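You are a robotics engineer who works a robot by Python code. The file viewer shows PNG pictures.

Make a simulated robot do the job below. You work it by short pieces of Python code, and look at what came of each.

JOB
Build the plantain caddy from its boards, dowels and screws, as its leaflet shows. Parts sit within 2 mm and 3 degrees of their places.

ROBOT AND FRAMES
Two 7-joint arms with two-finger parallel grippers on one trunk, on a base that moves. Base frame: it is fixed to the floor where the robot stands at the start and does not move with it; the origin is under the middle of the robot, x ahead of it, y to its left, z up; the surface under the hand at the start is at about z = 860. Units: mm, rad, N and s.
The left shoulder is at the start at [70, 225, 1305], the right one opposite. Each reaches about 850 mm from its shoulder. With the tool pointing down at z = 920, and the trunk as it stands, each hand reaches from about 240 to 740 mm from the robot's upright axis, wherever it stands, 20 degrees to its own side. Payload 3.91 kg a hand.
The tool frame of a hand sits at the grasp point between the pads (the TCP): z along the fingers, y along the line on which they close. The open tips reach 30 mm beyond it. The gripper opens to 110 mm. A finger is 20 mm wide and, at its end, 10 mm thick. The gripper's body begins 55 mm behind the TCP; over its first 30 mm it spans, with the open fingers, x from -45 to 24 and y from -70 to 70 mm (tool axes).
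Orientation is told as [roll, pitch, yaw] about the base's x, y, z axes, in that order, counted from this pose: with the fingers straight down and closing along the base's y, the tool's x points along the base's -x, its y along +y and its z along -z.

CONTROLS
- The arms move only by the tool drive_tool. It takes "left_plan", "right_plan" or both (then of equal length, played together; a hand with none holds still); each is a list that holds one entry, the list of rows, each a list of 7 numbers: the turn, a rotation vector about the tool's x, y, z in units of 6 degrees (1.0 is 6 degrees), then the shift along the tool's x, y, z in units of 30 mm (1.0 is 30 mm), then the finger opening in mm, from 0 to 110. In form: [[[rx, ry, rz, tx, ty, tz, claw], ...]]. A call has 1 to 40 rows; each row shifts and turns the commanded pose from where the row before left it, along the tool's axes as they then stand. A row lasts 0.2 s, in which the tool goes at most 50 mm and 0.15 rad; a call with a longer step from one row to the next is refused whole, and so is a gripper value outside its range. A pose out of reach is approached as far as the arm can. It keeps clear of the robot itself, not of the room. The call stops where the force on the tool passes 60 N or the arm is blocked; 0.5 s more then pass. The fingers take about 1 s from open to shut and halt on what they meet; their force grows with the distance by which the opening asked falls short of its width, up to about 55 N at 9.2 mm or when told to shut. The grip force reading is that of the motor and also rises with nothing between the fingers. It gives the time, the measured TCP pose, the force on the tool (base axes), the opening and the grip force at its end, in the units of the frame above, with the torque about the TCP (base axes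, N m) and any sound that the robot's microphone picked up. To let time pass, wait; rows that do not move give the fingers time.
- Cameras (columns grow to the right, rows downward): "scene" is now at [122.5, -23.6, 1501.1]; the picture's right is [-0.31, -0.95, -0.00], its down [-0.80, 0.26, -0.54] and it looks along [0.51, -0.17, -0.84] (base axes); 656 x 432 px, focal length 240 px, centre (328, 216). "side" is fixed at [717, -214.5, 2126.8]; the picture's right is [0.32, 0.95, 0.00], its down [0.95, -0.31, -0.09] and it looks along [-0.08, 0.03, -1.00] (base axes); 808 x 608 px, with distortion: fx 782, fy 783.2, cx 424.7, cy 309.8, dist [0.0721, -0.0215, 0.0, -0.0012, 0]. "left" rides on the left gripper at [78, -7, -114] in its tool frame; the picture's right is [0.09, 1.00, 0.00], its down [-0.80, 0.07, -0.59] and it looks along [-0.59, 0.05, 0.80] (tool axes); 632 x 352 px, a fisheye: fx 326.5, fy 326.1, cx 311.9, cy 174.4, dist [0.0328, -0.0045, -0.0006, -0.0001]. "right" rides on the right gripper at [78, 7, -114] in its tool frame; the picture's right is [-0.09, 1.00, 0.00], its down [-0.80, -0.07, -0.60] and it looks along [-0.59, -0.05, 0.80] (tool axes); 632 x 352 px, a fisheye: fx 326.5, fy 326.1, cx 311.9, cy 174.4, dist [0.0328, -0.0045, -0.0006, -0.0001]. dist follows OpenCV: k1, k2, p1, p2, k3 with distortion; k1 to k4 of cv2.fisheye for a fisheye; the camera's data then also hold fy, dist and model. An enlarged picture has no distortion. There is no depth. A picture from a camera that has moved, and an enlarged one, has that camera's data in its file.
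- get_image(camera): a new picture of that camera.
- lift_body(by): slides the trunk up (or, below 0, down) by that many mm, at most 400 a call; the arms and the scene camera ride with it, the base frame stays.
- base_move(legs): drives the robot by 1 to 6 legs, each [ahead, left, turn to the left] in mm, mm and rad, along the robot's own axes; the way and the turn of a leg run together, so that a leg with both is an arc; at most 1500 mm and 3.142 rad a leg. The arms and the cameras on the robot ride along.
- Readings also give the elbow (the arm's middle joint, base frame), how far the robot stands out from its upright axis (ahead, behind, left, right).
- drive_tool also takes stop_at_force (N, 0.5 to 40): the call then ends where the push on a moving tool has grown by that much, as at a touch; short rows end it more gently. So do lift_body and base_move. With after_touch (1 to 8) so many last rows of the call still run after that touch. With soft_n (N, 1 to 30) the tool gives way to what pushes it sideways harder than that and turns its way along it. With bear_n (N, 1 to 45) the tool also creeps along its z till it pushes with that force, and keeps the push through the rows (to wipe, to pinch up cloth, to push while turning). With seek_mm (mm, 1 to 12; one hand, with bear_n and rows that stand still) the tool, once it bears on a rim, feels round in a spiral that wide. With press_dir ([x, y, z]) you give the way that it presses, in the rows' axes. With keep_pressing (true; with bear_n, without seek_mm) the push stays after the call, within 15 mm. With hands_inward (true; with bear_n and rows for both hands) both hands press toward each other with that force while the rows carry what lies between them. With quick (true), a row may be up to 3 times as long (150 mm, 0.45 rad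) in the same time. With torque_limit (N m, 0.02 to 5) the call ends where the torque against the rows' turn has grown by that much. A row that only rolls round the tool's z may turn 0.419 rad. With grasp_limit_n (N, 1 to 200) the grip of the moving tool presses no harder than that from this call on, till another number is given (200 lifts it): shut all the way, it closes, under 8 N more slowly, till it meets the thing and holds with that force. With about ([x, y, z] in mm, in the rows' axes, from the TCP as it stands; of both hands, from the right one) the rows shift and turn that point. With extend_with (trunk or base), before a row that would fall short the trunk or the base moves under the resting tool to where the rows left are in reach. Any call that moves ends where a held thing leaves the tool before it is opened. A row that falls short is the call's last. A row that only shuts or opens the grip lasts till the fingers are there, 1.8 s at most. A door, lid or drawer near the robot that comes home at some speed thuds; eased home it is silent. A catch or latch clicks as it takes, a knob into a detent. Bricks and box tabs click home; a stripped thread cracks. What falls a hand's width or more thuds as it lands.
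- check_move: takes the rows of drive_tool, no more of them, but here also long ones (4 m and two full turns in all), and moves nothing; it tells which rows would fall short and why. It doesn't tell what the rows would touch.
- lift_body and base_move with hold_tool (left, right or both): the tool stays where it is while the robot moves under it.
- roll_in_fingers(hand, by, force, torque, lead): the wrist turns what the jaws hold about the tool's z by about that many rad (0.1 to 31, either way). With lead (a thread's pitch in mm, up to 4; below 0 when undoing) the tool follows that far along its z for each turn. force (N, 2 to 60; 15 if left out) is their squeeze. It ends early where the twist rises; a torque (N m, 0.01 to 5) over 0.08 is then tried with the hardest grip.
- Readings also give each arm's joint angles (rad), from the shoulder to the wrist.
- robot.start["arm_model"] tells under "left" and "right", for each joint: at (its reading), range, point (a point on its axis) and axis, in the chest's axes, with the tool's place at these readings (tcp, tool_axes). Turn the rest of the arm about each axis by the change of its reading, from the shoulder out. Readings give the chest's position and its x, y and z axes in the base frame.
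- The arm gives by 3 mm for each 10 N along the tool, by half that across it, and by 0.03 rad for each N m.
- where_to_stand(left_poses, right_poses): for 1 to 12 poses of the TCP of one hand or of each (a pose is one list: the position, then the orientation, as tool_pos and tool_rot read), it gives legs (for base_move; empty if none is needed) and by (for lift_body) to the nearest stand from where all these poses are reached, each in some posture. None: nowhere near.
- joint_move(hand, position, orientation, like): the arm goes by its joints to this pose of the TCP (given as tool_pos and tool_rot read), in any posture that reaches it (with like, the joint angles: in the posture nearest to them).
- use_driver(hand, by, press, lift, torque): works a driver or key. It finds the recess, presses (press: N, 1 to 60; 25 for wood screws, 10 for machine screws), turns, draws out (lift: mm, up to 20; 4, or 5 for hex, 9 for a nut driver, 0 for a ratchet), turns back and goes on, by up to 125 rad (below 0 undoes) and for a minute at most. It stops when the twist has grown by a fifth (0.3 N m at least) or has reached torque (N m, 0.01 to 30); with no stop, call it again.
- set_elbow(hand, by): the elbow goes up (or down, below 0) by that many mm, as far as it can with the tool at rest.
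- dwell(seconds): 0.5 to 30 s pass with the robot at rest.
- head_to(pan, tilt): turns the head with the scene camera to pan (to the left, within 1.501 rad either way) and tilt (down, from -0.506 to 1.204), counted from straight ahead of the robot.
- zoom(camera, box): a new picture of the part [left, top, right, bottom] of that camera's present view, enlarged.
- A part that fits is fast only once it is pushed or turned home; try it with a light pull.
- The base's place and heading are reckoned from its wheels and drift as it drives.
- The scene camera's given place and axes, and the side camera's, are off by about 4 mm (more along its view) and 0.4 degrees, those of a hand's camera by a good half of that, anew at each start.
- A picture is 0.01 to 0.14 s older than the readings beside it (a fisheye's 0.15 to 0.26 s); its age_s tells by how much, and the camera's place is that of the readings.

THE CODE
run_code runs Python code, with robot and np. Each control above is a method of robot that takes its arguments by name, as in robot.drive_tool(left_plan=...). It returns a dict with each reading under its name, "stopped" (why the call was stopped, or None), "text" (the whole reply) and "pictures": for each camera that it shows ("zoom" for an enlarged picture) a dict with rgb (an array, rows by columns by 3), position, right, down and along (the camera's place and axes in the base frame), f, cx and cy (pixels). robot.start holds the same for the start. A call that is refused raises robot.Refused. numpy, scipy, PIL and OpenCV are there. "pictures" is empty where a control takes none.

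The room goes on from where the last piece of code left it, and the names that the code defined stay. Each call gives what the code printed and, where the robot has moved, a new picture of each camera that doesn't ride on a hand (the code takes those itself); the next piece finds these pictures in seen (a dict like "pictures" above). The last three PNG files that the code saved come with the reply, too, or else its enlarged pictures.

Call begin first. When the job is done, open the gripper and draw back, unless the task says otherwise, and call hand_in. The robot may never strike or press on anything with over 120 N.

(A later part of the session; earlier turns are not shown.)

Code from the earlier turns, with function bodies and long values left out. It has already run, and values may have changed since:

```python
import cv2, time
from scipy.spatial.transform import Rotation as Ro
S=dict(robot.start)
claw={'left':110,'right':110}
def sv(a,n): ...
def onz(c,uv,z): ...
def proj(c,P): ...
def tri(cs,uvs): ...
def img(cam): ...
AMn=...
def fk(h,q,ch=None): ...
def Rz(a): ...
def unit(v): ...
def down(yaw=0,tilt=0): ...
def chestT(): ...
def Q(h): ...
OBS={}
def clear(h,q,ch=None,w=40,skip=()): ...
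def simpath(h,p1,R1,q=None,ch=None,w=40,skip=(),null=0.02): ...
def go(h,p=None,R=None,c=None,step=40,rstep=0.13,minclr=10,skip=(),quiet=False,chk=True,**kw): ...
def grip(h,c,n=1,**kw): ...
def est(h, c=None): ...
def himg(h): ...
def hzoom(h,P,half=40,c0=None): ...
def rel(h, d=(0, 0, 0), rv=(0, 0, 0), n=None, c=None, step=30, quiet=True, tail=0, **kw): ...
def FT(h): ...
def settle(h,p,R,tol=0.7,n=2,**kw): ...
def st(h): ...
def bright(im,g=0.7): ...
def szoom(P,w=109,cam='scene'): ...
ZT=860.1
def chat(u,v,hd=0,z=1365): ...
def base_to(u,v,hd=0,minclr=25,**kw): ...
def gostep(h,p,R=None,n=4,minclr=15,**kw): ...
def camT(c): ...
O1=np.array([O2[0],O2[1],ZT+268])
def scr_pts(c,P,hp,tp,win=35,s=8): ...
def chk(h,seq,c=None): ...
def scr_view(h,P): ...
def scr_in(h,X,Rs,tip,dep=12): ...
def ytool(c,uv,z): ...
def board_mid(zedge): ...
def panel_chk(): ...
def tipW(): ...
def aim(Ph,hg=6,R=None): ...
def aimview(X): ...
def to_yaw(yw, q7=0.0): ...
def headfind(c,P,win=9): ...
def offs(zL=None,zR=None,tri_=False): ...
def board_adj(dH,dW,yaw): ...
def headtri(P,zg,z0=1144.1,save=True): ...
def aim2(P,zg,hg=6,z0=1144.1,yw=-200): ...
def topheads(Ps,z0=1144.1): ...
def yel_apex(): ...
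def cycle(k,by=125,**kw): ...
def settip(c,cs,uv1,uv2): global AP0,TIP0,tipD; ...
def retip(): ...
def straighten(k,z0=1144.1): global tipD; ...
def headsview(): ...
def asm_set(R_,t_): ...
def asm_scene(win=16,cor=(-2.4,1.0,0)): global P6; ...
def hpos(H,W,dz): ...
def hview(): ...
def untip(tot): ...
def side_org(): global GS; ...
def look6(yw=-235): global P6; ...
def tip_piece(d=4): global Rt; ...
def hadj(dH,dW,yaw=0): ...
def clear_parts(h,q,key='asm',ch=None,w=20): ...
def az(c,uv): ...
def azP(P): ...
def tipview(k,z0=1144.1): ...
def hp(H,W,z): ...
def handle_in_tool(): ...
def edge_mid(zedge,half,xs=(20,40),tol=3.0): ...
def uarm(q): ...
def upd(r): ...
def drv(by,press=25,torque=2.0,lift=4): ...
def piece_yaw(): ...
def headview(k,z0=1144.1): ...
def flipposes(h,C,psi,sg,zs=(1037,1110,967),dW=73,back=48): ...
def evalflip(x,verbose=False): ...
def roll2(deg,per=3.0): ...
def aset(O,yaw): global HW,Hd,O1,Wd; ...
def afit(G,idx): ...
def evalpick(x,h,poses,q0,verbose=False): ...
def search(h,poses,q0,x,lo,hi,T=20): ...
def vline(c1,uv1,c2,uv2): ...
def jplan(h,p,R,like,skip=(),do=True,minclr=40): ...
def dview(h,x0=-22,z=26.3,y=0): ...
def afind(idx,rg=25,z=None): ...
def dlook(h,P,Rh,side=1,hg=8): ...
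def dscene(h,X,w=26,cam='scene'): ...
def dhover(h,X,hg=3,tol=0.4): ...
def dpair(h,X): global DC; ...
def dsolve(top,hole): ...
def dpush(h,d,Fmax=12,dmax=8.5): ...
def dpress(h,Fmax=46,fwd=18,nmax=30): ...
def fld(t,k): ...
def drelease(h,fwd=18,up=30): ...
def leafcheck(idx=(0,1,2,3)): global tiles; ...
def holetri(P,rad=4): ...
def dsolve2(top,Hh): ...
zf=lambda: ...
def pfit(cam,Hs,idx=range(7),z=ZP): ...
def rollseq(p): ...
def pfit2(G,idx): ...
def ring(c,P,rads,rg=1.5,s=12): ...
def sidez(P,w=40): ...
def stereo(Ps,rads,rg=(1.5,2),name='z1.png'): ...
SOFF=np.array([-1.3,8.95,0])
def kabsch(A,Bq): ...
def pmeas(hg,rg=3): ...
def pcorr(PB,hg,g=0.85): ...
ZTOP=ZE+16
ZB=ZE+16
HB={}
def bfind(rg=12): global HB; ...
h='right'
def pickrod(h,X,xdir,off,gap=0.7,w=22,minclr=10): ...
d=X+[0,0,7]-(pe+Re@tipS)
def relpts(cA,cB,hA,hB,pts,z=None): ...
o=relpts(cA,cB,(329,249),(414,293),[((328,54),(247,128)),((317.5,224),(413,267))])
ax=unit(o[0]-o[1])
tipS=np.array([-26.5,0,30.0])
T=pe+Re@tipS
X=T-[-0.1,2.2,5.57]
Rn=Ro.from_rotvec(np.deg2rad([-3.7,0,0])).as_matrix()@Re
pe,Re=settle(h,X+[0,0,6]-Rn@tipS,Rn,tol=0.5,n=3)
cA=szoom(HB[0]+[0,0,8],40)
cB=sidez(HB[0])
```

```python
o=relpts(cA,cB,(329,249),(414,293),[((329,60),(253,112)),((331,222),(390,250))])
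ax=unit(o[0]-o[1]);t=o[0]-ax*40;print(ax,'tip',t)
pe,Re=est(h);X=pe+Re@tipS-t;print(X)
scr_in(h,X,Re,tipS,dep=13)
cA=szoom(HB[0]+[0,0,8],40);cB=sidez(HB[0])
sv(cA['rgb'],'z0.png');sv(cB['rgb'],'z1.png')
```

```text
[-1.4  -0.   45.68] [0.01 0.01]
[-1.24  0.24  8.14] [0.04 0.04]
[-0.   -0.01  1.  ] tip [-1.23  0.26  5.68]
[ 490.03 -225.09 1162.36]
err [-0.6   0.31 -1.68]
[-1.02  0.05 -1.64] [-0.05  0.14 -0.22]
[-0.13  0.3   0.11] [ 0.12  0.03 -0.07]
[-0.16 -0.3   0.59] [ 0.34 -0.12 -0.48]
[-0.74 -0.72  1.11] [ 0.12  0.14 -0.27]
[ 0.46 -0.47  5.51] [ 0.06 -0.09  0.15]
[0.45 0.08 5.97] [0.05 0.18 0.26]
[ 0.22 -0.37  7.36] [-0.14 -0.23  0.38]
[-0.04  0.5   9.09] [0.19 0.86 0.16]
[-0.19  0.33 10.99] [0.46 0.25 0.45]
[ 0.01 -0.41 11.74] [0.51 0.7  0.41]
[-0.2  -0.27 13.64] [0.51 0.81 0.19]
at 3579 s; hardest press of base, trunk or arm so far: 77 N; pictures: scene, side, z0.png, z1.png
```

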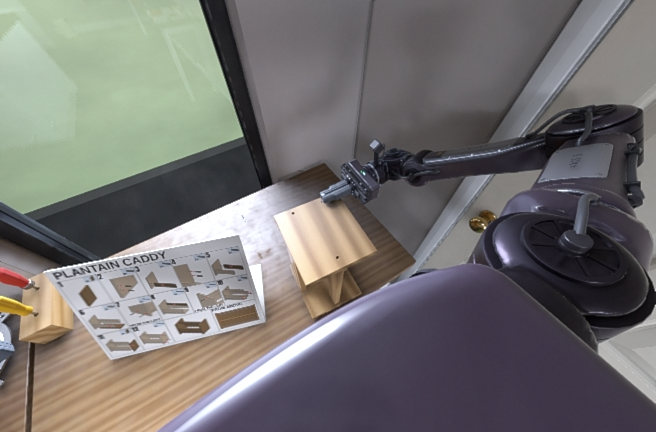

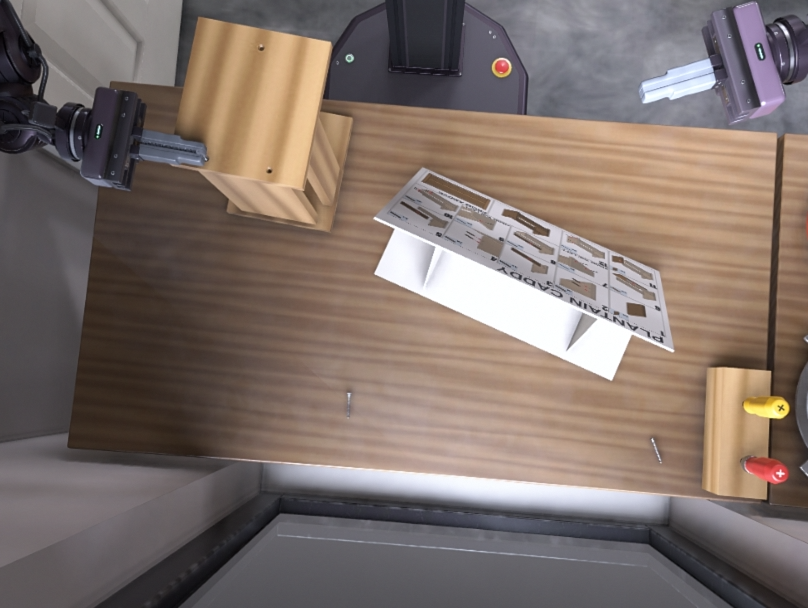

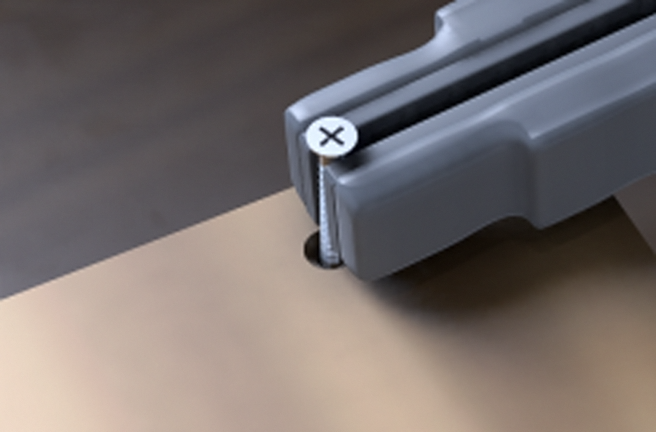

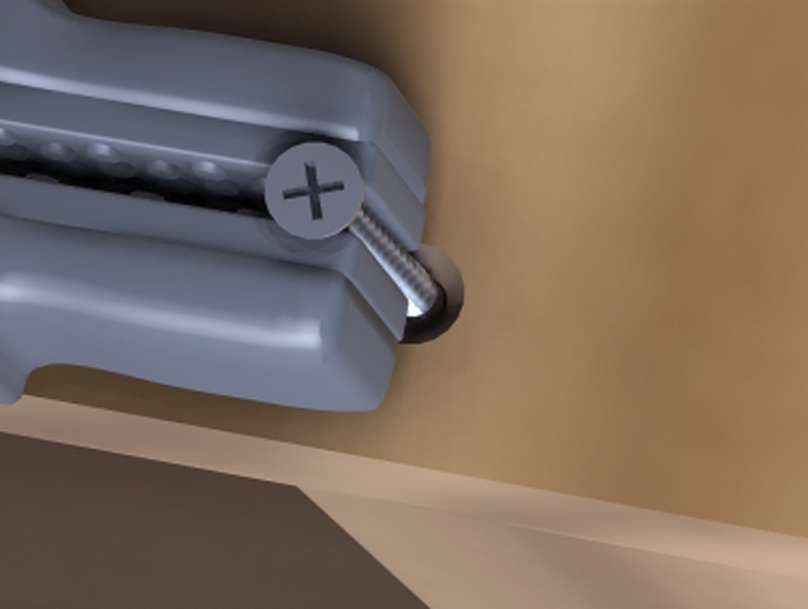

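```python
rel(h,[0,0,-1.5],n=1,tail=3);print(FT(h))
grip(h,16,n=2)
pe,Re=est(h);rel(h,-Re[:,2]*32+[0,0,2],n=3,tail=1);print(st(h))
cA=szoom(HB[0]+[0,0,8],40);cB=sidez(HB[0])
sv(cA['rgb'],'z0.png');sv(cB['rgb'],'z1.png')
```

```text
[0.49 0.45 0.19]
r p=[ 485.4 -284.6 1180.3] z=[ 0.09  0.99 -0.06] x=[-0.    0.06  1.  ] F=[-0.3 -0.  -0.5] M=[-0.02 -0.01 -0.01] w=15.4 g=0.0 q=[ 1.36  1.44 -2.07  1.59  0.31  1.32 -1.98] clr=(11, 'asm', 'fing')
at 3582 s; hardest press of base, trunk or arm so far: 77 N; pictures: scene, side, z0.png, z1.png
```

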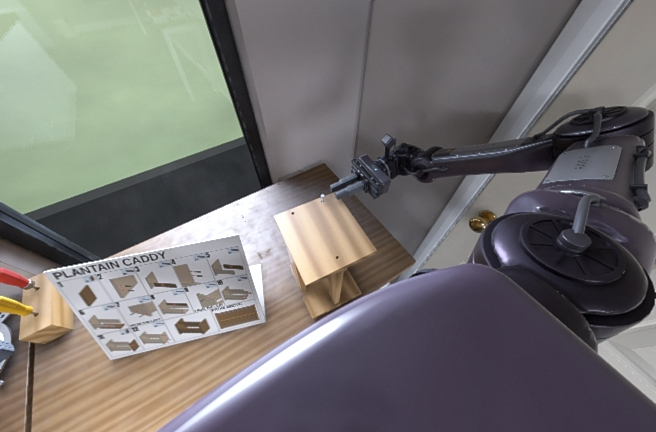

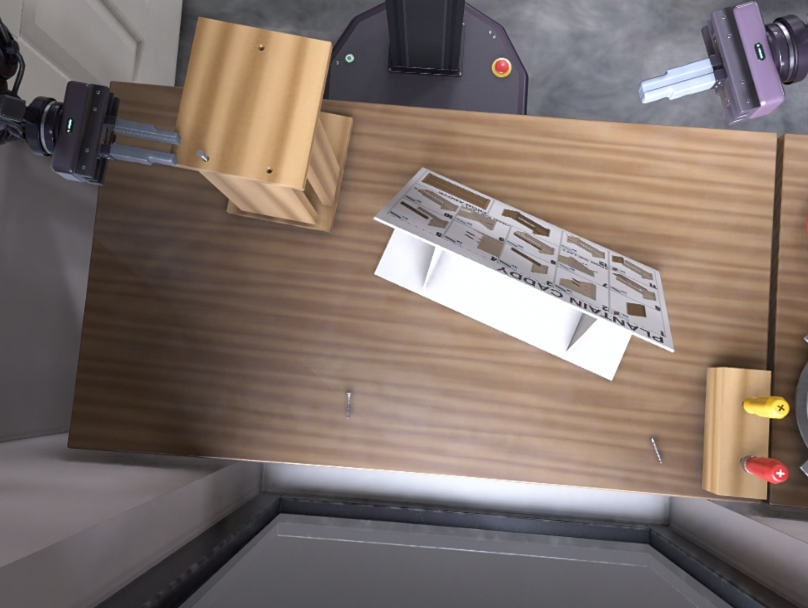

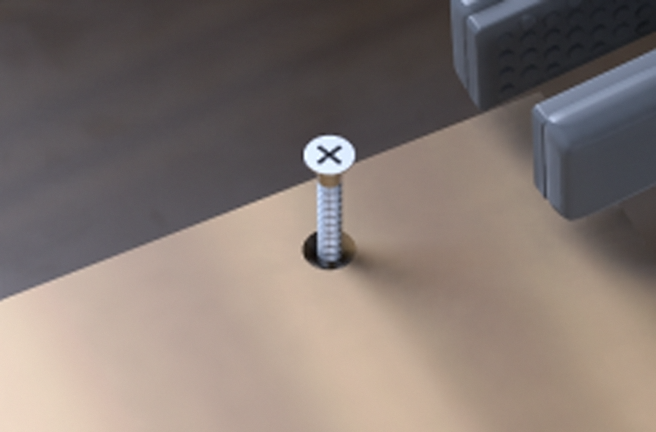

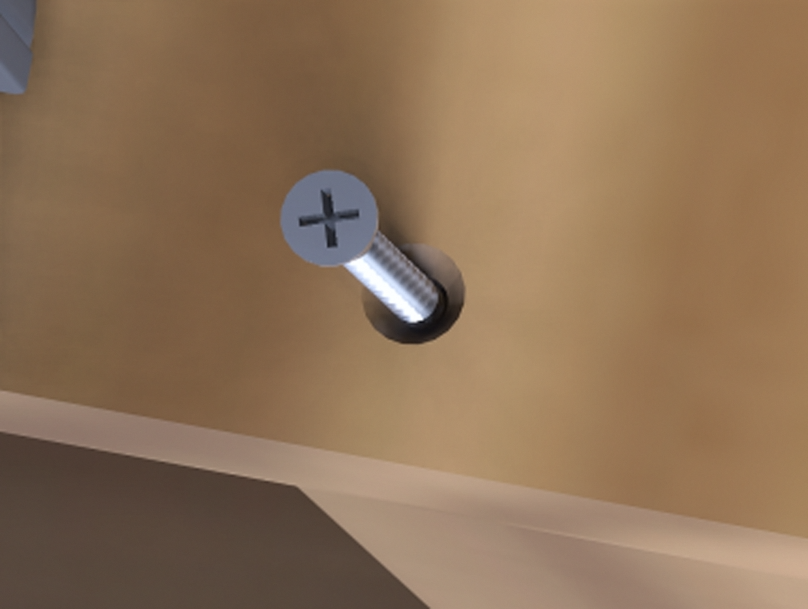

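```python
o=relpts(cA,cB,(329,249),(414,293),[((329.5,155),(329,218))])
print(ZTOP)
ZTOP=1186;aset(O1[:2],-6.98)
go(h,[500,-320,1275],down(265,-90),minclr=5)
for k,v in OBS.items(): print(k,np.round(v[0]),np.round(v[1]))
print(chestT()[0],st('left'))
sv(szoom([798,-44,ZT],60)['rgb'],'z0.png')
```

```text
[ 0.21 -0.66 22.1 ] [0.02 0.02]
1160.1
r p=[ 498.  -322.2 1272.5] z=[ 0.09  1.   -0.  ] x=[-0.  0.  1.] F=[-0.1 -0.1  0. ] M=[ 0.03 -0.03 -0.05] w=15.4 g=0.1 q=[ 1.37  1.54 -1.88  1.59  0.4   1.44 -1.68] clr=(74, 'wall', 'upper')
table [600. 600. 840.] [ 300. 1080.   20.]
wall [ 300. -750. 1000.] [1500.  100. 1500.]
back [1100.    0. 1000.] [ 100. 2000. 1500.]
leaf [545. 218. 994.] [210. 154.   3.]
leafrib [597. 200. 940.] [160.  60.  80.]
knob [ 264. -635. 1020.] [35. 50. 35.]
block [784. 572. 895.] [100.  40.  35.]
red [833. 572. 993.] [16. 16. 65.]
asm [ 418. -177. 1023.] [ 96.  86. 163.]
yellow [734. 572. 993.] [16. 16. 65.]
backR [1016. -745. 1000.] [ 100.  500. 1500.]
backL [1016.  970. 1000.] [ 100.  500. 1500.]
[  60.37   16.31 1430.8 ] l p=[ 416.3  309.  1300.6] z=[ 0.31 -0.95 -0.09] x=[ 0.03 -0.08  1.  ] F=[ 0.   0.  -0.8] M=[-0.01 -0.02  0.04] w=0.0 g=42.0 q=[ 1.72  2.03 -1.94  2.14 -0.38  1.07 -2.15] clr=(252, 'leaf', 'fing')
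at 3583 s; hardest press of base, trunk or arm so far: 77 N; pictures: scene, side, z0.png
```

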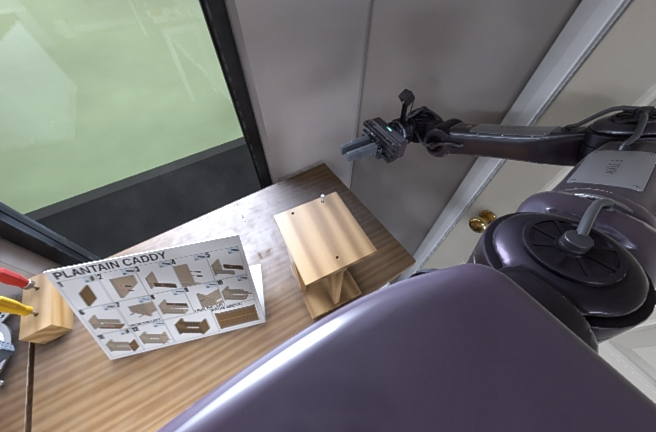

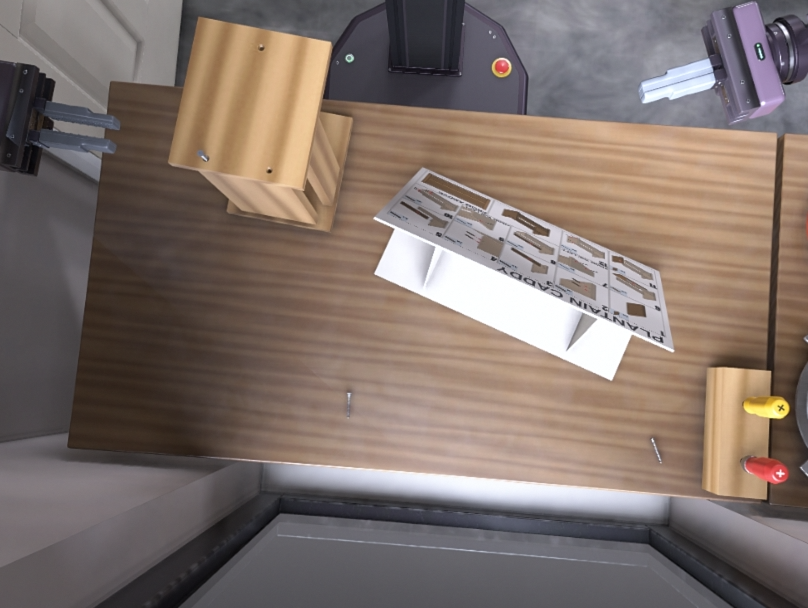

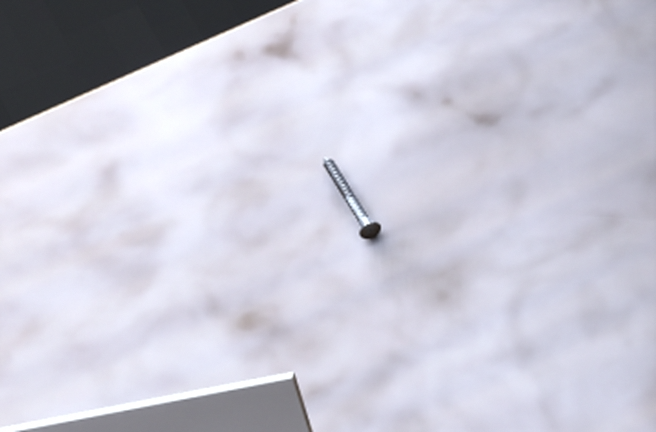

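```python
cz=szoom([798,-44,ZT],60);H3=onz(cz,(370,231),ZT+4);T3=onz(cz,(326,158),ZT+1);print(H3,T3)
xd=unit((H3-T3)*[1,1,0]);yw=np.rad2deg(np.arctan2(-xd[1],-xd[0]));print(yw)
Pk=H3-xd*13.5-[2.5,0.5,0];Pk[2]=ZT+30
poses=[(Pk+[0,-60,330],down(yw+120,-0),()),(Pk+[0,-20,200],down(yw+40),()),(Pk+[0,0,40],down(yw),()),(Pk,down(yw),())]
q0=[1.3,1.2,-1.65,1.6,-1.2,-0.16,-0.3]
x=search(h,poses[1:],q0,[172,70,36,1370],[60,-50,0,1300],[174,200,50,1434],T=25)
print(AMn[h]['rg'])
```

```text
[780.4  -53.59 864.1 ] [821.62 -53.15 861.1 ]
0.6218921271253428
[ 174.  200.   50. 1434.] (np.float64(64.15241870029345), (80, 'table', 'body', 2), np.float64(0.32), np.float64(0.0))
right 0 [ 1.23  2.   -1.69  1.58 -1.15  0.13  1.34] (135, 'backR', 'body') 0.0
right 1 [ 1.17  1.62 -2.18  1.34 -0.57  0.21  2.27] (118, 'leafrib', 'cam') 0.0
right 2 [ 0.93  1.48 -2.11  1.23 -0.41  0.26  2.37] (80, 'table', 'body') 0.0
[[-1.15  2.97]
 [-0.4   2.57]
 [-2.57  2.57]
 [ 0.03  2.51]
 [-1.47  1.47]
 [-2.01  2.01]
 [-3.    3.  ]]
at 3583 s; hardest press of base, trunk or arm so far: 77 N; pictures: 5899_zoom.png
```

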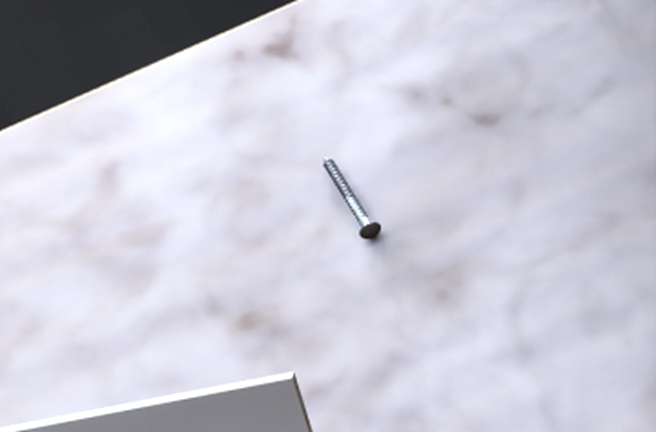

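```python
for x in [(160,110,35,1431),(160,60,25,1431),(165,20,15,1431),(165,60,10,1431),(165,100,20,1400),(165,-20,5,1400),(165,150,30,1431),(165,100,20,1431)]:
    print(x,evalpick(np.array(x,float),h,poses[1:],q0))
evalpick(np.array((165,100,20,1431.)),h,poses[1:],q0,True)
print(S['text'][-900:])
sv(himg(h)['rgb'],'z0.png')
```

```text
(160, 110, 35, 1431) (np.float64(21.204755943211808), (80, 'table', 'body', 2), np.float64(0.11), np.float64(0.0))
(160, 60, 25, 1431) (np.float64(10.39133024861676), (64, 'asm', 'upper', 2), np.float64(0.05), np.float64(0.0))
(165, 20, 15, 1431) (np.float64(12.942200217740885), (40, 'asm', 'upper', 2), np.float64(0.06), np.float64(0.0))
(165, 60, 10, 1431) (np.float64(12.039950607466121), (39, 'asm', 'upper', 2), np.float64(0.06), np.float64(0.0))
(165, 100, 20, 1400) (np.float64(11.976927908439006), (56, 'asm', 'upper', 2), np.float64(0.06), np.float64(0.0))
(165, -20, 5, 1400) (np.float64(-80.81005915418491), (43, 'asm', 'fore', 1), np.float64(0.02), np.float64(0.089))
(165, 150, 30, 1431) (np.float64(18.732845028074372), (80, 'table', 'body', 2), np.float64(0.09), np.float64(0.0))
(165, 100, 20, 1431) (np.float64(10.741029193164664), (55, 'asm', 'upper', 2), np.float64(0.05), np.float64(0.0))
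right 0 [ 1.41  0.94 -1.58  1.27 -1.41 -0.05  1.54] (135, 'backR', 'body') 0.0
right 1 [ 1.1   0.7  -1.57  0.9  -1.11 -0.09  2.09] (78, 'asm', 'upper') 0.0
right 2 [ 1.04  0.6  -1.58  0.72 -1.04 -0.05  2.02] (55, 'asm', 'upper') 0.0
 -0.01, 0.04]
left_gripper_width: 0.0
left_grasp_force: 42.0
left_joint angles: [1.716, 2.032, -1.944, 2.14, -0.382, 1.075, -2.15]
left_elbow: [209.3, 479.3, 1408.4]
right_tool_pos: [318.9, -489.2, 1272.5]
right_tool_rot: [0.333, 1.57, -1.741]
right_force: [-0.1, -0.1, 0.0]
right_moment: [0.02, -0.04, -0.05]
right_gripper_width: 15.4
right_grasp_force: 0.1
right_joint angles: [1.374, 1.545, -1.876, 1.587, 0.401, 1.436, -1.676]
right_elbow: [-69.5, -520.1, 1418.7]
right joints allow a turn about the tool's z of: [4.712, -2.094]
trunk travel left (down, up): [-926.0, 14.0]
robot x, y, heading: [53.9, 0.5, -0.406]
stands out: [491.0, 265.0, 566.0, 575.0]
chest position: [54.1, -3.4, 1430.8]
chest axes: [[0.9178, -0.397, -0.0021], [0.397, 0.9178, 0.0002], [0.0018, -0.001, 1.0]]
head pan, tilt: [-0.6, 0.949]
hardest press of base, trunk or arm so far: 77 N
stops so far: 3, the hardest at 81 N
at 3583 s; hardest press of base, trunk or arm so far: 77 N; pictures: z0.png
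```

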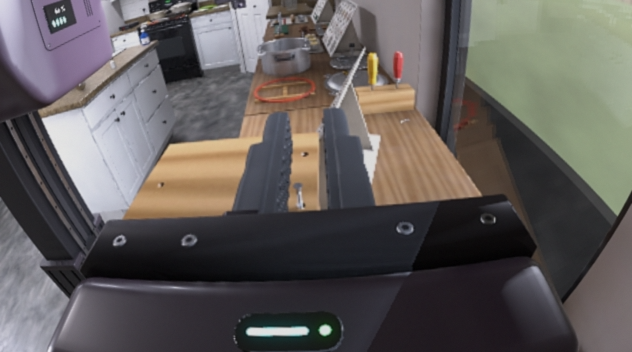

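```python
rel(h,[0,0,25],n=2)
for x in [(165,150,35,1431),(165,170,42,1431),(165,130,40,1431)]:
    ch=chat(*x);hd=x[2];p0,R0_,_,_=fk(h,Q(h),ch)
    pl=[([770,-10,1230],down(215+hd,-40)),([780,-50,1120],down(150+hd,-5)),([785,-55,1030],down(83+hd)),([788,-55,970],down(50)),(Pk+[0,0,40],down(yw)),(Pk,down(yw))]
    q=Q(h);print(x,p0.round())
    for p,R in pl:
        q,e,c=simpath(h,np.array(p,float),R,q,ch,20,(),null=0.05);print('  ',q,e,c)
    print('left',clear('left',Q('left'),ch),fk('left',Q('left'),ch)[0].round(),fk('left',Q('left'),ch)[2][3].round())
upd(robot.head_to(pan=1.3,tilt=0.6));sv(img('scene')['rgb'],'z0.png')
```

```text
(165, 150, 35, 1431) [ 718.  122. 1302.]
   [ 1.19  1.97 -1.31  1.91 -0.81  0.48 -2.02] 0.0 (141, 'back', 'wrist')
   [ 1.04  1.57 -1.2   1.69 -1.35 -0.07 -0.93] 0.0 (125, 'back', 'cam')
   [ 0.95  1.41 -1.32  1.46 -1.2  -0.05  0.15] 0.0 (123, 'back', 'cam')
   [ 0.84  1.31 -1.34  1.32 -1.07 -0.05  1.28] 0.0 (126, 'asm', 'upper')
   [ 0.74  1.21 -1.27  1.19 -1.02 -0.07  2.08] 0.0 (101, 'asm', 'upper')
   [ 0.7   1.12 -1.29  1.05 -0.95 -0.05  2.03] 0.0 (80, 'table', 'body')
left (400, 'table', 'blk') [ 290.  591. 1302.] [-161.  534. 1406.]
(165, 170, 42, 1431) [ 717.  209. 1302.]
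   [ 1.04  2.17 -1.34  1.86 -0.69  0.69 -2.16] 0.0 (121, 'back', 'wrist')
   [ 0.87  1.85 -1.21  1.76 -1.14  0.07 -1.07] 0.0 (126, 'back', 'cam')
   [ 0.77  1.65 -1.31  1.54 -1.04  0.07  0.04] 0.0 (121, 'back', 'cam')
   [ 0.69  1.52 -1.36  1.4  -0.91  0.07  1.33] 0.0 (125, 'backR', 'cam')
   [ 0.6   1.42 -1.32  1.27 -0.85  0.07  2.16] 0.0 (118, 'leafrib', 'cam')
   [ 0.56  1.31 -1.33  1.14 -0.79  0.08  2.13] 0.0 (80, 'table', 'body')
left (415, 'table', 'blk') [ 235.  622. 1302.] [-206.  511. 1406.]
(165, 130, 40, 1431) [ 718.  150. 1302.]
   [ 1.14  2.06 -1.32  1.93 -0.77  0.55 -2.06] 0.0 (126, 'back', 'wrist')
   [ 0.95  1.69 -1.18  1.76 -1.27 -0.02 -0.96] 0.0 (126, 'back', 'cam')
   [ 0.82  1.52 -1.25  1.53 -1.14 -0.02  0.12] 0.0 (122, 'back', 'cam')
   [ 0.72  1.41 -1.27  1.39 -1.02 -0.03  1.35] 0.0 (126, 'backR', 'cam')
   [ 0.63  1.31 -1.22  1.27 -0.96 -0.04  2.16] 0.0 (118, 'leafrib', 'cam')
   [ 0.59  1.21 -1.24  1.13 -0.9  -0.03  2.11] 0.0 (80, 'table', 'body')
left (410, 'table', 'blk') [ 251.  580. 1302.] [-193.  484. 1406.]
at 3586 s; hardest press of base, trunk or arm so far: 77 N; pictures: scene, side, z0.png
```

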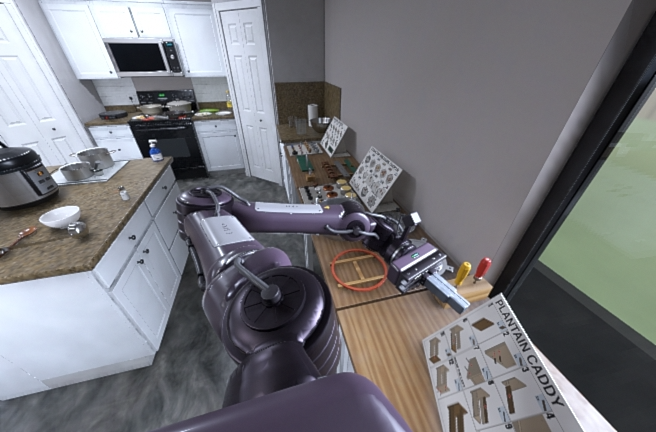

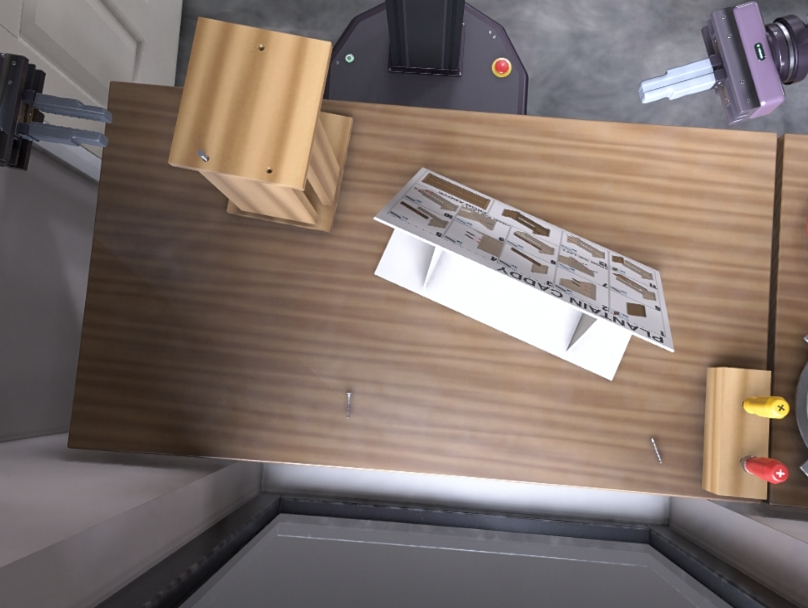

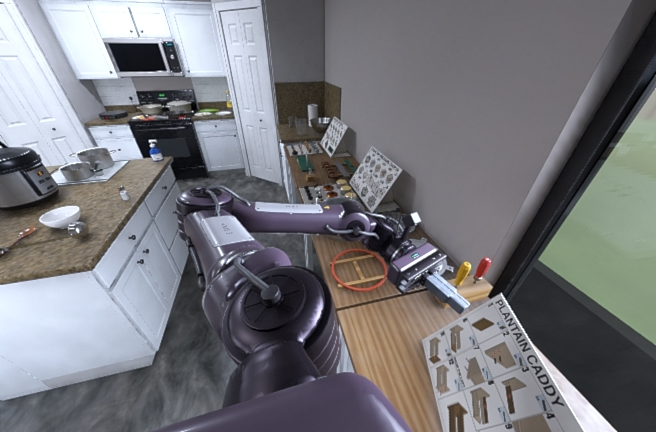

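```python
upd(robot.head_to(pan=-0.7,tilt=0.9))
base_to(160,150,35)
hd=35
pl=[([770,-10,1230],down(215+hd,-40)),([780,-50,1120],down(150+hd,-5)),([785,-55,1030],down(83+hd)),([788,-55,970],down(50)),(Pk+[0,0,40],down(yw))]
print(st(h));print(chk(h,pl[:3]))
cz=szoom([798,-54,ZT],60);sv(cz['rgb'],'z0.png')
```

```text
base [160.1 146.7  33.7] (73, 'wall', 'upper', 'right') None
r p=[ 714.8  110.1 1297.9] z=[-0.47  0.88  0.  ] x=[ 0. -0.  1.] F=[0.2 0.2 0.2] M=[-0.01 -0.01  0.  ] w=15.4 g=0.1 q=[ 1.42  1.58 -1.83  1.63  0.26  1.44 -1.72] clr=(145, 'back', 'wrist')
(30, 'every row is in reach')
at 3591 s; hardest press of base, trunk or arm so far: 77 N; pictures: scene, side, z0.png
```

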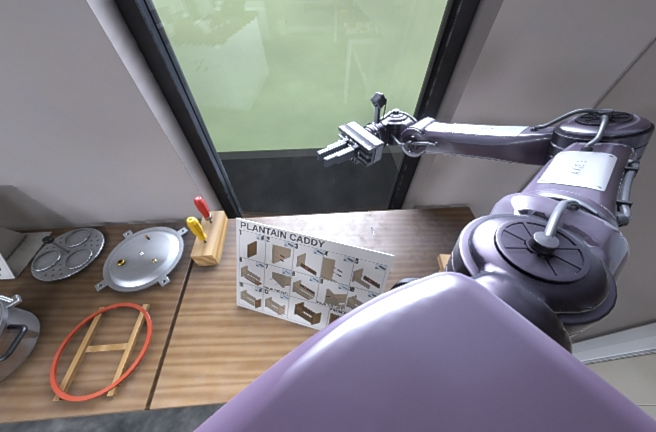

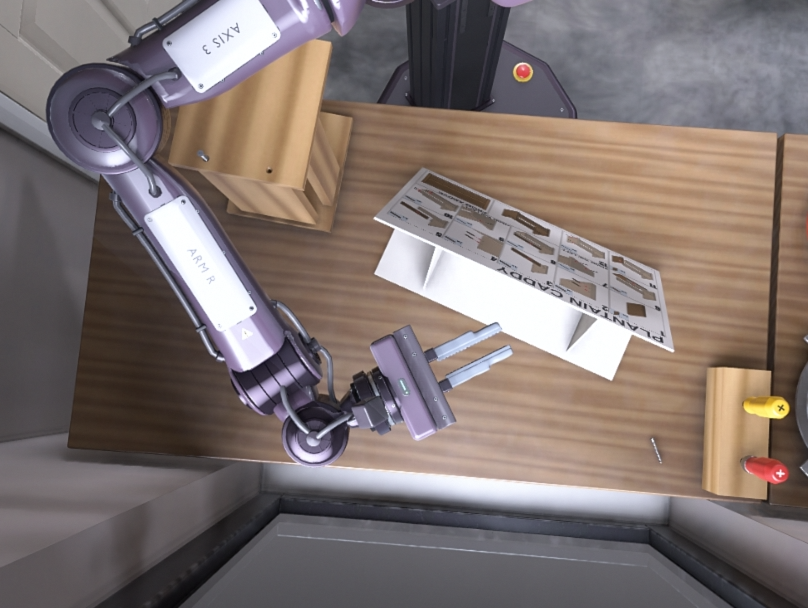

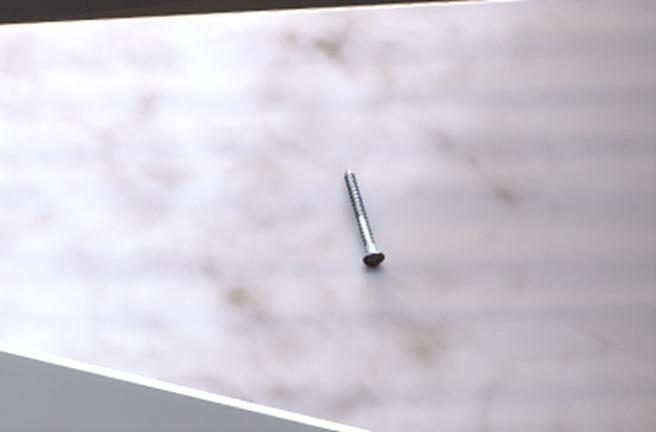

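```python
H3=onz(cz,(373,260),ZT+4);T3=onz(cz,(348,170),ZT+1);print(H3,T3)
xd=unit((H3-T3)*[1,1,0]);yw=np.rad2deg(np.arctan2(-xd[1],-xd[0]));print(yw)
Pk=H3-xd*13.5-[2.5,0.5,0];Pk[2]=ZT+30
claw[h]=24
for p,R in pl[:4]: gostep(h,p,R,n=3,minclr=30)
gostep(h,Pk+xd*8+[0,0,36],down(yw),n=2,minclr=30)
P=(H3+T3)/2-[2.5,0.5,0];P[2]=ZT+3;c=scr_view(h,P)
```

```text
[775.05 -64.57 864.1 ] [816.46 -65.37 861.1 ]
-1.10659101854835
r p=[ 769.7  -10.5 1230. ] z=[ 0.22  0.6  -0.76] x=[0.27 0.72 0.65] F=[ 0.6 -0.2 -0.3] M=[-0.01  0.02  0.01] w=23.4 g=0.1 q=[ 1.2   1.93 -1.3   1.9  -0.83  0.46 -2.02] clr=(172, 'backR', 'wrist')
r p=[ 780.3  -51.5 1117.2] z=[ 0.08  0.01 -1.  ] x=[0.99 0.1  0.09] F=[-0.1 -0.  -0.2] M=[0.01 0.   0.03] w=23.4 g=0.0 q=[ 1.09  1.53 -1.23  1.67 -1.36 -0.08 -0.95] clr=(129, 'back', 'cam')
r p=[ 785.7  -55.4 1032.3] z=[-0.  0. -1.] x=[ 0.47 -0.88 -0.  ] F=[0.2 0.4 0.9] M=[-0.02 -0.01  0.  ] w=23.4 g=0.0 q=[ 0.92  1.38 -1.25  1.44 -1.23 -0.07  0.13] clr=(128, 'backR', 'cam')
r p=[788.7 -53.2 970. ] z=[-0.01 -0.   -1.  ] x=[-0.64 -0.77  0.01] F=[-0.7 -0.7  0. ] M=[-0.01  0.02  0.  ] w=23.4 g=0.0 q=[ 0.84  1.27 -1.29  1.29 -1.12 -0.08  1.26] clr=(114, 'asm', 'upper')
r p=[776.2 -68.3 925.7] z=[ 0.  0. -1.] x=[-1.    0.02  0.  ] F=[-0.  -0.4  0.1] M=[-0.01  0.03 -0.01] w=23.4 g=0.0 q=[ 0.65  1.23 -1.18  1.23 -1.02 -0.1   2.09] clr=(92, 'asm', 'upper')
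at 3608 s; hardest press of base, trunk or arm so far: 77 N; pictures: scene, side, z1.png
```

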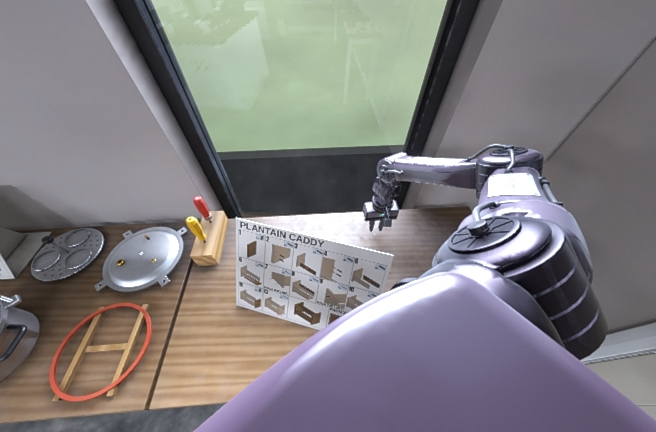

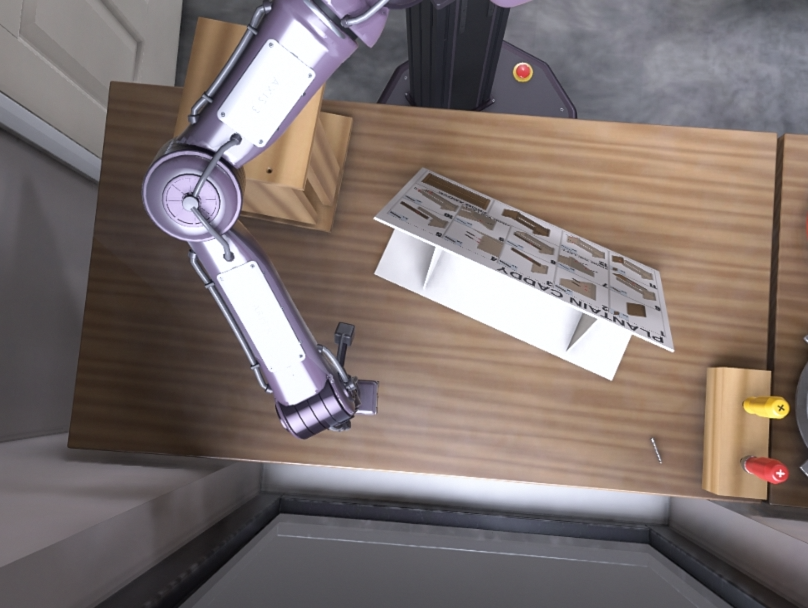

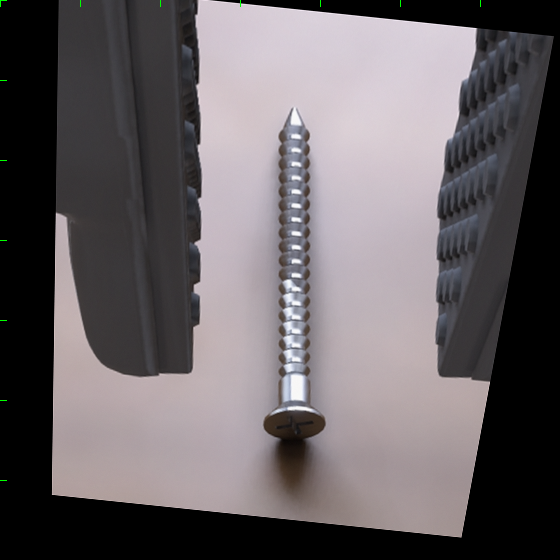

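```python
Hh,Tt=scr_pts(c,P,(295,425),(294,107))
pickrod(h,Hh,Hh-Tt,-13.5,gap=0.5,w=18,minclr=20)
pe,Re=est(h);cz=hzoom(h,pe+Re@[-5,0,28],35);sv(bright(cz['rgb']),'z1.png')
```

```text
head [774.83 -67.31 863.8 ] tip [815.66 -67.29 861.9 ] len 40.876895472715255
touch [788.09 -66.35 890.1 ] True
grip 2.4 55.4 [-0.08  0.02 -0.23]
r p=[788.2 -66.3 931.1] z=[ 0.01 -0.   -1.  ] x=[-1.   -0.01 -0.01] F=[-0.1  0.4  0.5] M=[0.05 0.01 0.02] w=2.4 g=54.7 q=[ 0.67  1.21 -1.15  1.18 -1.05 -0.1   2.04] clr=(90, 'asm', 'upper')
at 3615 s; hardest press of base, trunk or arm so far: 77 N; pictures: scene, side, z1.png
```

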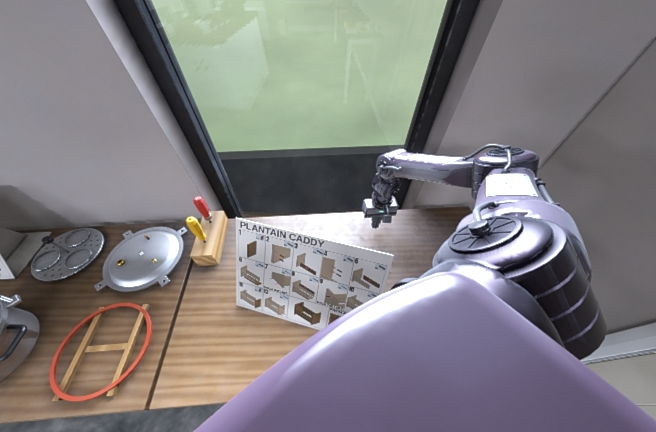

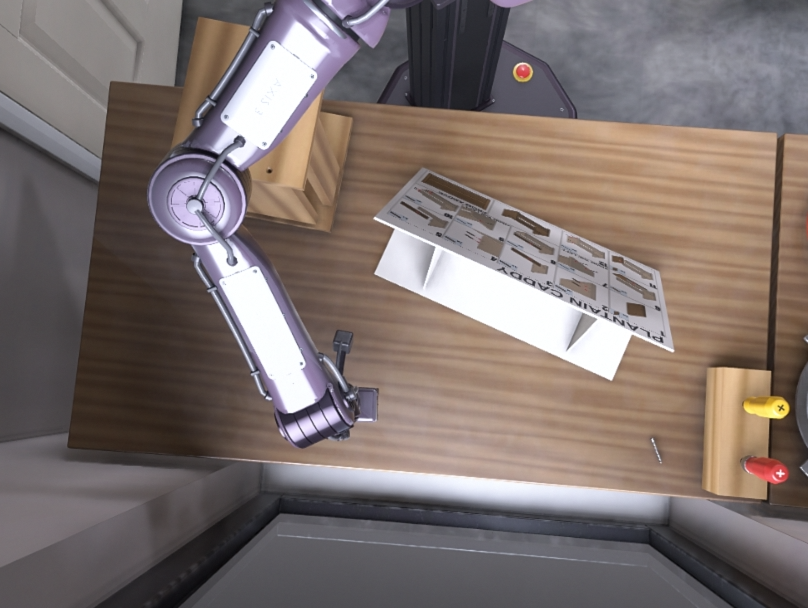

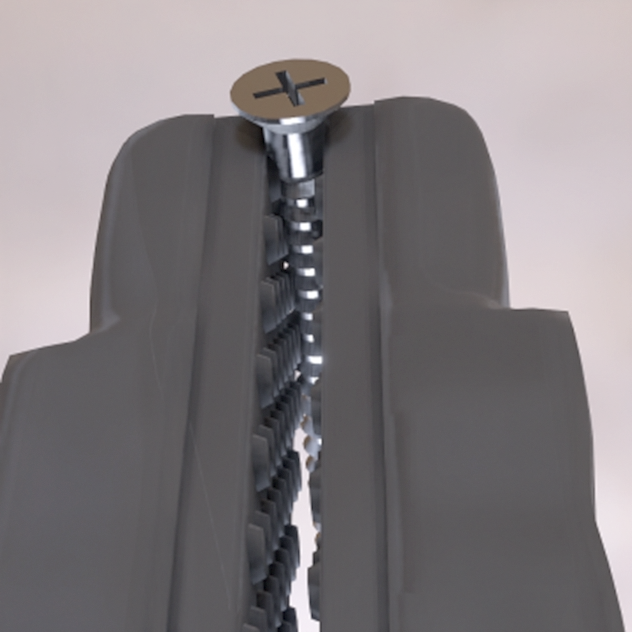

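```python
for p,R in pl[3::-1]: gostep(h,p,R,n=3,minclr=30)
gostep(h,[715,100,1300],down(298,-90),n=3,minclr=30)
P6=HB[6]-[2.5,0.5,0]
for yy in (200,185):
    Rs=down(yy,-86.3);poses=[(P6+[0,0,60]-Rs@tipS,Rs,('asm',)),(P6+[0,0,-14]-Rs@tipS,Rs,('asm',)),(P6+[0,0,-14]-Rs@tipS-Rs[:,2]*35,Rs,('asm',))]
    x=search(h,poses,[0.5,1.5,-1.7,2.1,0,0.3,-1.7],[-40,30,0,1431],[-130,-50,-35,1380],[60,200,35,1434],T=15)
sv(himg(h)['rgb'],'z0.png')
```

```text
r p=[787.2 -55.1 970.9] z=[-0.   -0.01 -1.  ] x=[-0.65 -0.76  0.01] F=[-0.2 -0.1  0.3] M=[-0.02  0.    0.02] w=2.4 g=54.9 q=[ 0.79  1.27 -1.21  1.29 -1.13 -0.1   1.25] clr=(111, 'asm', 'upper')
r p=[ 784.3  -55.5 1030.1] z=[ 0.  0. -1.] x=[ 0.47 -0.89  0.  ] F=[ 0.6 -0.9  0.3] M=[ 0.02 -0.    0.01] w=2.4 g=55.3 q=[ 0.91  1.38 -1.23  1.44 -1.24 -0.08  0.13] clr=(128, 'backR', 'cam')
r p=[ 780.   -48.9 1121.3] z=[ 0.09  0.   -1.  ] x=[0.99 0.08 0.09] F=[-0.1 -0.4  0.6] M=[-0.04 -0.01 -0.01] w=2.4 g=55.2 q=[ 1.01  1.53 -1.14  1.68 -1.38 -0.1  -0.92] clr=(133, 'back', 'cam')
r p=[ 771.    -9.1 1229.1] z=[ 0.22  0.6  -0.77] x=[0.26 0.72 0.64] F=[ 0.6 -0.1  0.3] M=[-0.01 -0.03  0.02] w=2.4 g=54.6 q=[ 1.15  1.93 -1.26  1.9  -0.81  0.47 -2.01] clr=(172, 'backR', 'wrist')
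r p=[ 716.7   99.4 1300.4] z=[-0.46  0.89  0.01] x=[ 0.   -0.01  1.  ] F=[ 0.8 -0.2  0.3] M=[0.   0.   0.01] w=2.4 g=55.2 q=[ 1.44  1.61 -1.85  1.64  0.29  1.44 -1.7 ] clr=(146, 'back', 'wrist')
[-130.  200.  -35. 1434.] (np.float64(141.89268493749924), (252, 'leaf', 'fing', 1), np.float64(0.71), np.float64(0.0))
right 0 [ 0.95  0.96 -1.33  1.8   0.06  0.16 -1.98] (276, 'leaf', 'fing') 0.0
right 1 [ 0.85  0.88 -1.4   1.66  0.17  0.25 -2.07] (252, 'leaf', 'fing') 0.0
right 2 [ 0.83  0.99 -1.4   1.73  0.2   0.28 -2.06] (281, 'table', 'blk') 0.0
[-130.  200.  -35. 1434.] (np.float64(114.57502421511272), (248, 'leaf', 'fing', 1), np.float64(0.57), np.float64(0.0))
right 0 [ 0.89  0.94 -1.36  1.94  0.24 -0.21 -2.05] (272, 'leaf', 'fing') 0.0
right 1 [ 0.8   0.86 -1.44  1.79  0.38 -0.1  -2.13] (248, 'leaf', 'fing') 0.0
right 2 [ 0.77  0.97 -1.45  1.89  0.42 -0.09 -2.14] (276, 'leaf', 'fing') 0.0
at 3633 s; hardest press of base, trunk or arm so far: 77 N; pictures: scene, side, z0.png
```

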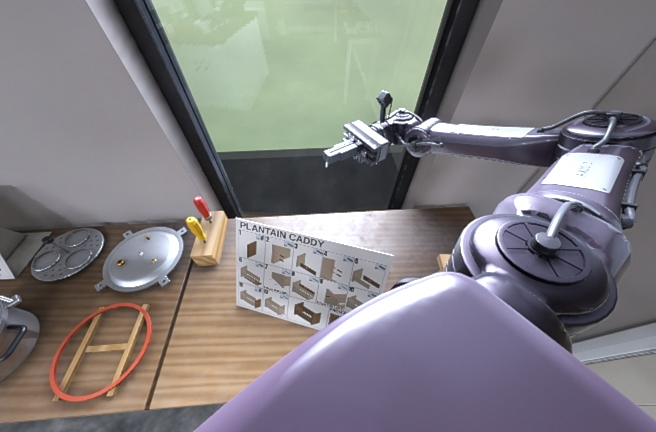

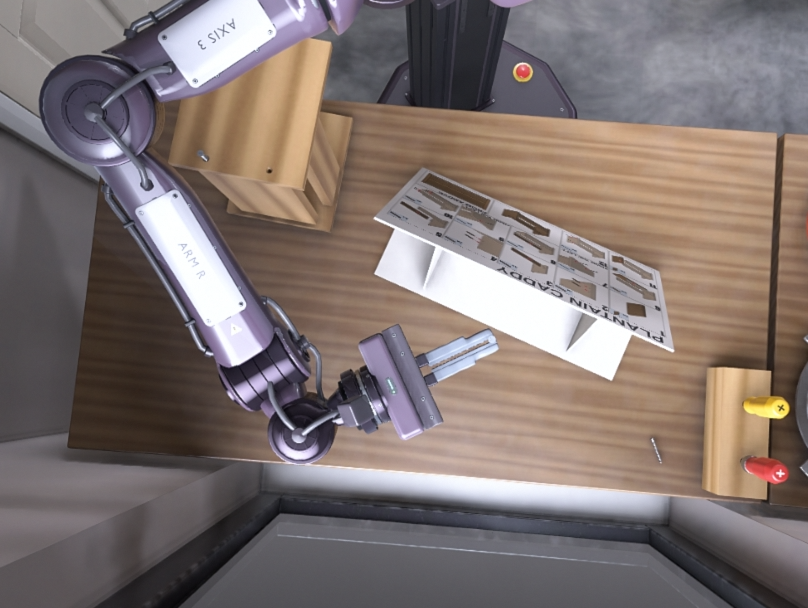

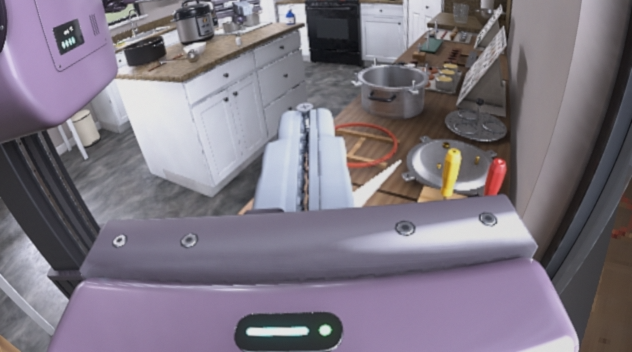

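```python
Rs=down(198,-86.3);poses=[(P6+[0,0,90]-Rs@tipS,Rs,('asm',)),(P6+[0,0,-14]-Rs@tipS,Rs,('asm',)),(P6+[0,0,-14]-Rs@tipS-Rs[:,2]*35,Rs,('asm',))]
for x in [(-40,130,-20,1431),(0,150,-20,1431),(0,200,-30,1431),(-60,150,-25,1431),(-80,100,-20,1431),(-50,200,-25,1431)]:
    print(x,evalpick(np.array(x,float),h,poses,[0.5,1.5,-1.7,2.1,0,0.3,-1.7]))
x=(-60,150,-25,1431);ch=chat(*x);q=Q(h);print(fk(h,q,ch)[0])
for p,R,_ in poses:
    q,e,c=simpath(h,p,R,q,ch,5,(),null=0.05);print(q,e,c)
sv(img('side')['rgb'],'z0.png')
```

```text
(-40, 130, -20, 1431) (np.float64(16.75885959251575), (189, 'wall', 'upper', 1), np.float64(0.08), np.float64(0.0))
(0, 150, -20, 1431) (np.float64(7.171003098240547), (211, 'wall', 'upper', 1), np.float64(0.04), np.float64(0.0))
(0, 200, -30, 1431) (np.float64(46.88801712413362), (251, 'leaf', 'fing', 1), np.float64(0.23), np.float64(0.0))
(-60, 150, -25, 1431) (np.float64(43.60662013545884), (214, 'wall', 'upper', 0), np.float64(0.22), np.float64(0.0))
(-80, 100, -20, 1431) (np.float64(28.220513033896033), (155, 'wall', 'upper', 0), np.float64(0.14), np.float64(0.0))
(-50, 200, -25, 1431) (np.float64(58.624932039046215), (251, 'leaf', 'fing', 1), np.float64(0.29), np.float64(0.0))
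[ 184.74 -345.6  1304.58]
[ 1.18  1.45 -1.75  2.29  0.36 -0.03 -1.96] 0.0 (80, 'asm', 'blk')
[ 0.94  1.27 -1.81  2.07  0.59  0.07 -2.11] 0.0 (-23, 'asm', 'fing')
[ 0.88  1.38 -1.8   2.13  0.61  0.14 -2.13] 0.0 (-12, 'asm', 'fing')
at 3633 s; hardest press of base, trunk or arm so far: 77 N; pictures: z0.png
```

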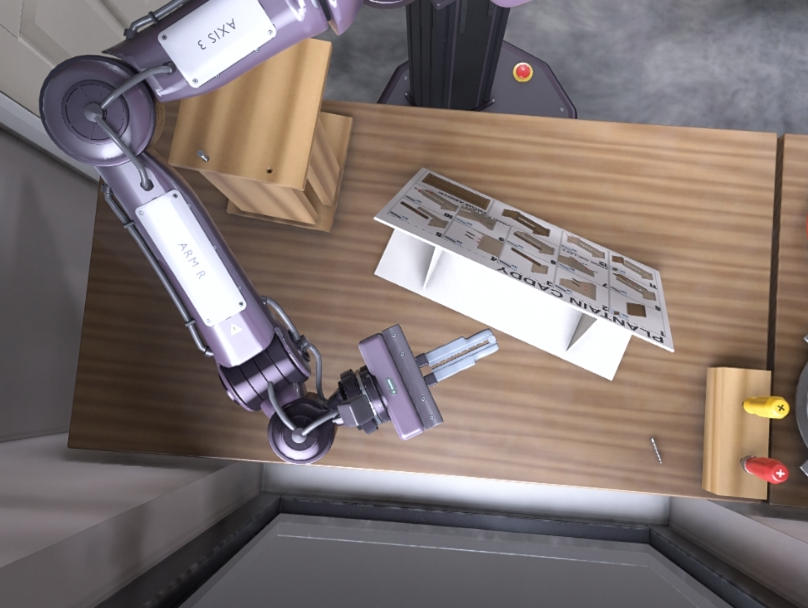

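```python
upd(robot.head_to(pan=1.5,tilt=0.8));c=camT(img('scene'));im=c['rgb'].copy()
for a in range(0,360,15):
    Pp=np.array([-40,190,0])+Rz(a)@[330,0,0]
    if (Pp-c['position'])@np.array(c['along'])>50: cv2.circle(im,tuple(np.int32(proj(c,Pp))),3,(0,255,0),-1)
sv(im,'z0.png')
```

```text
at 3635 s; hardest press of base, trunk or arm so far: 77 N; pictures: scene, side, z0.png
```

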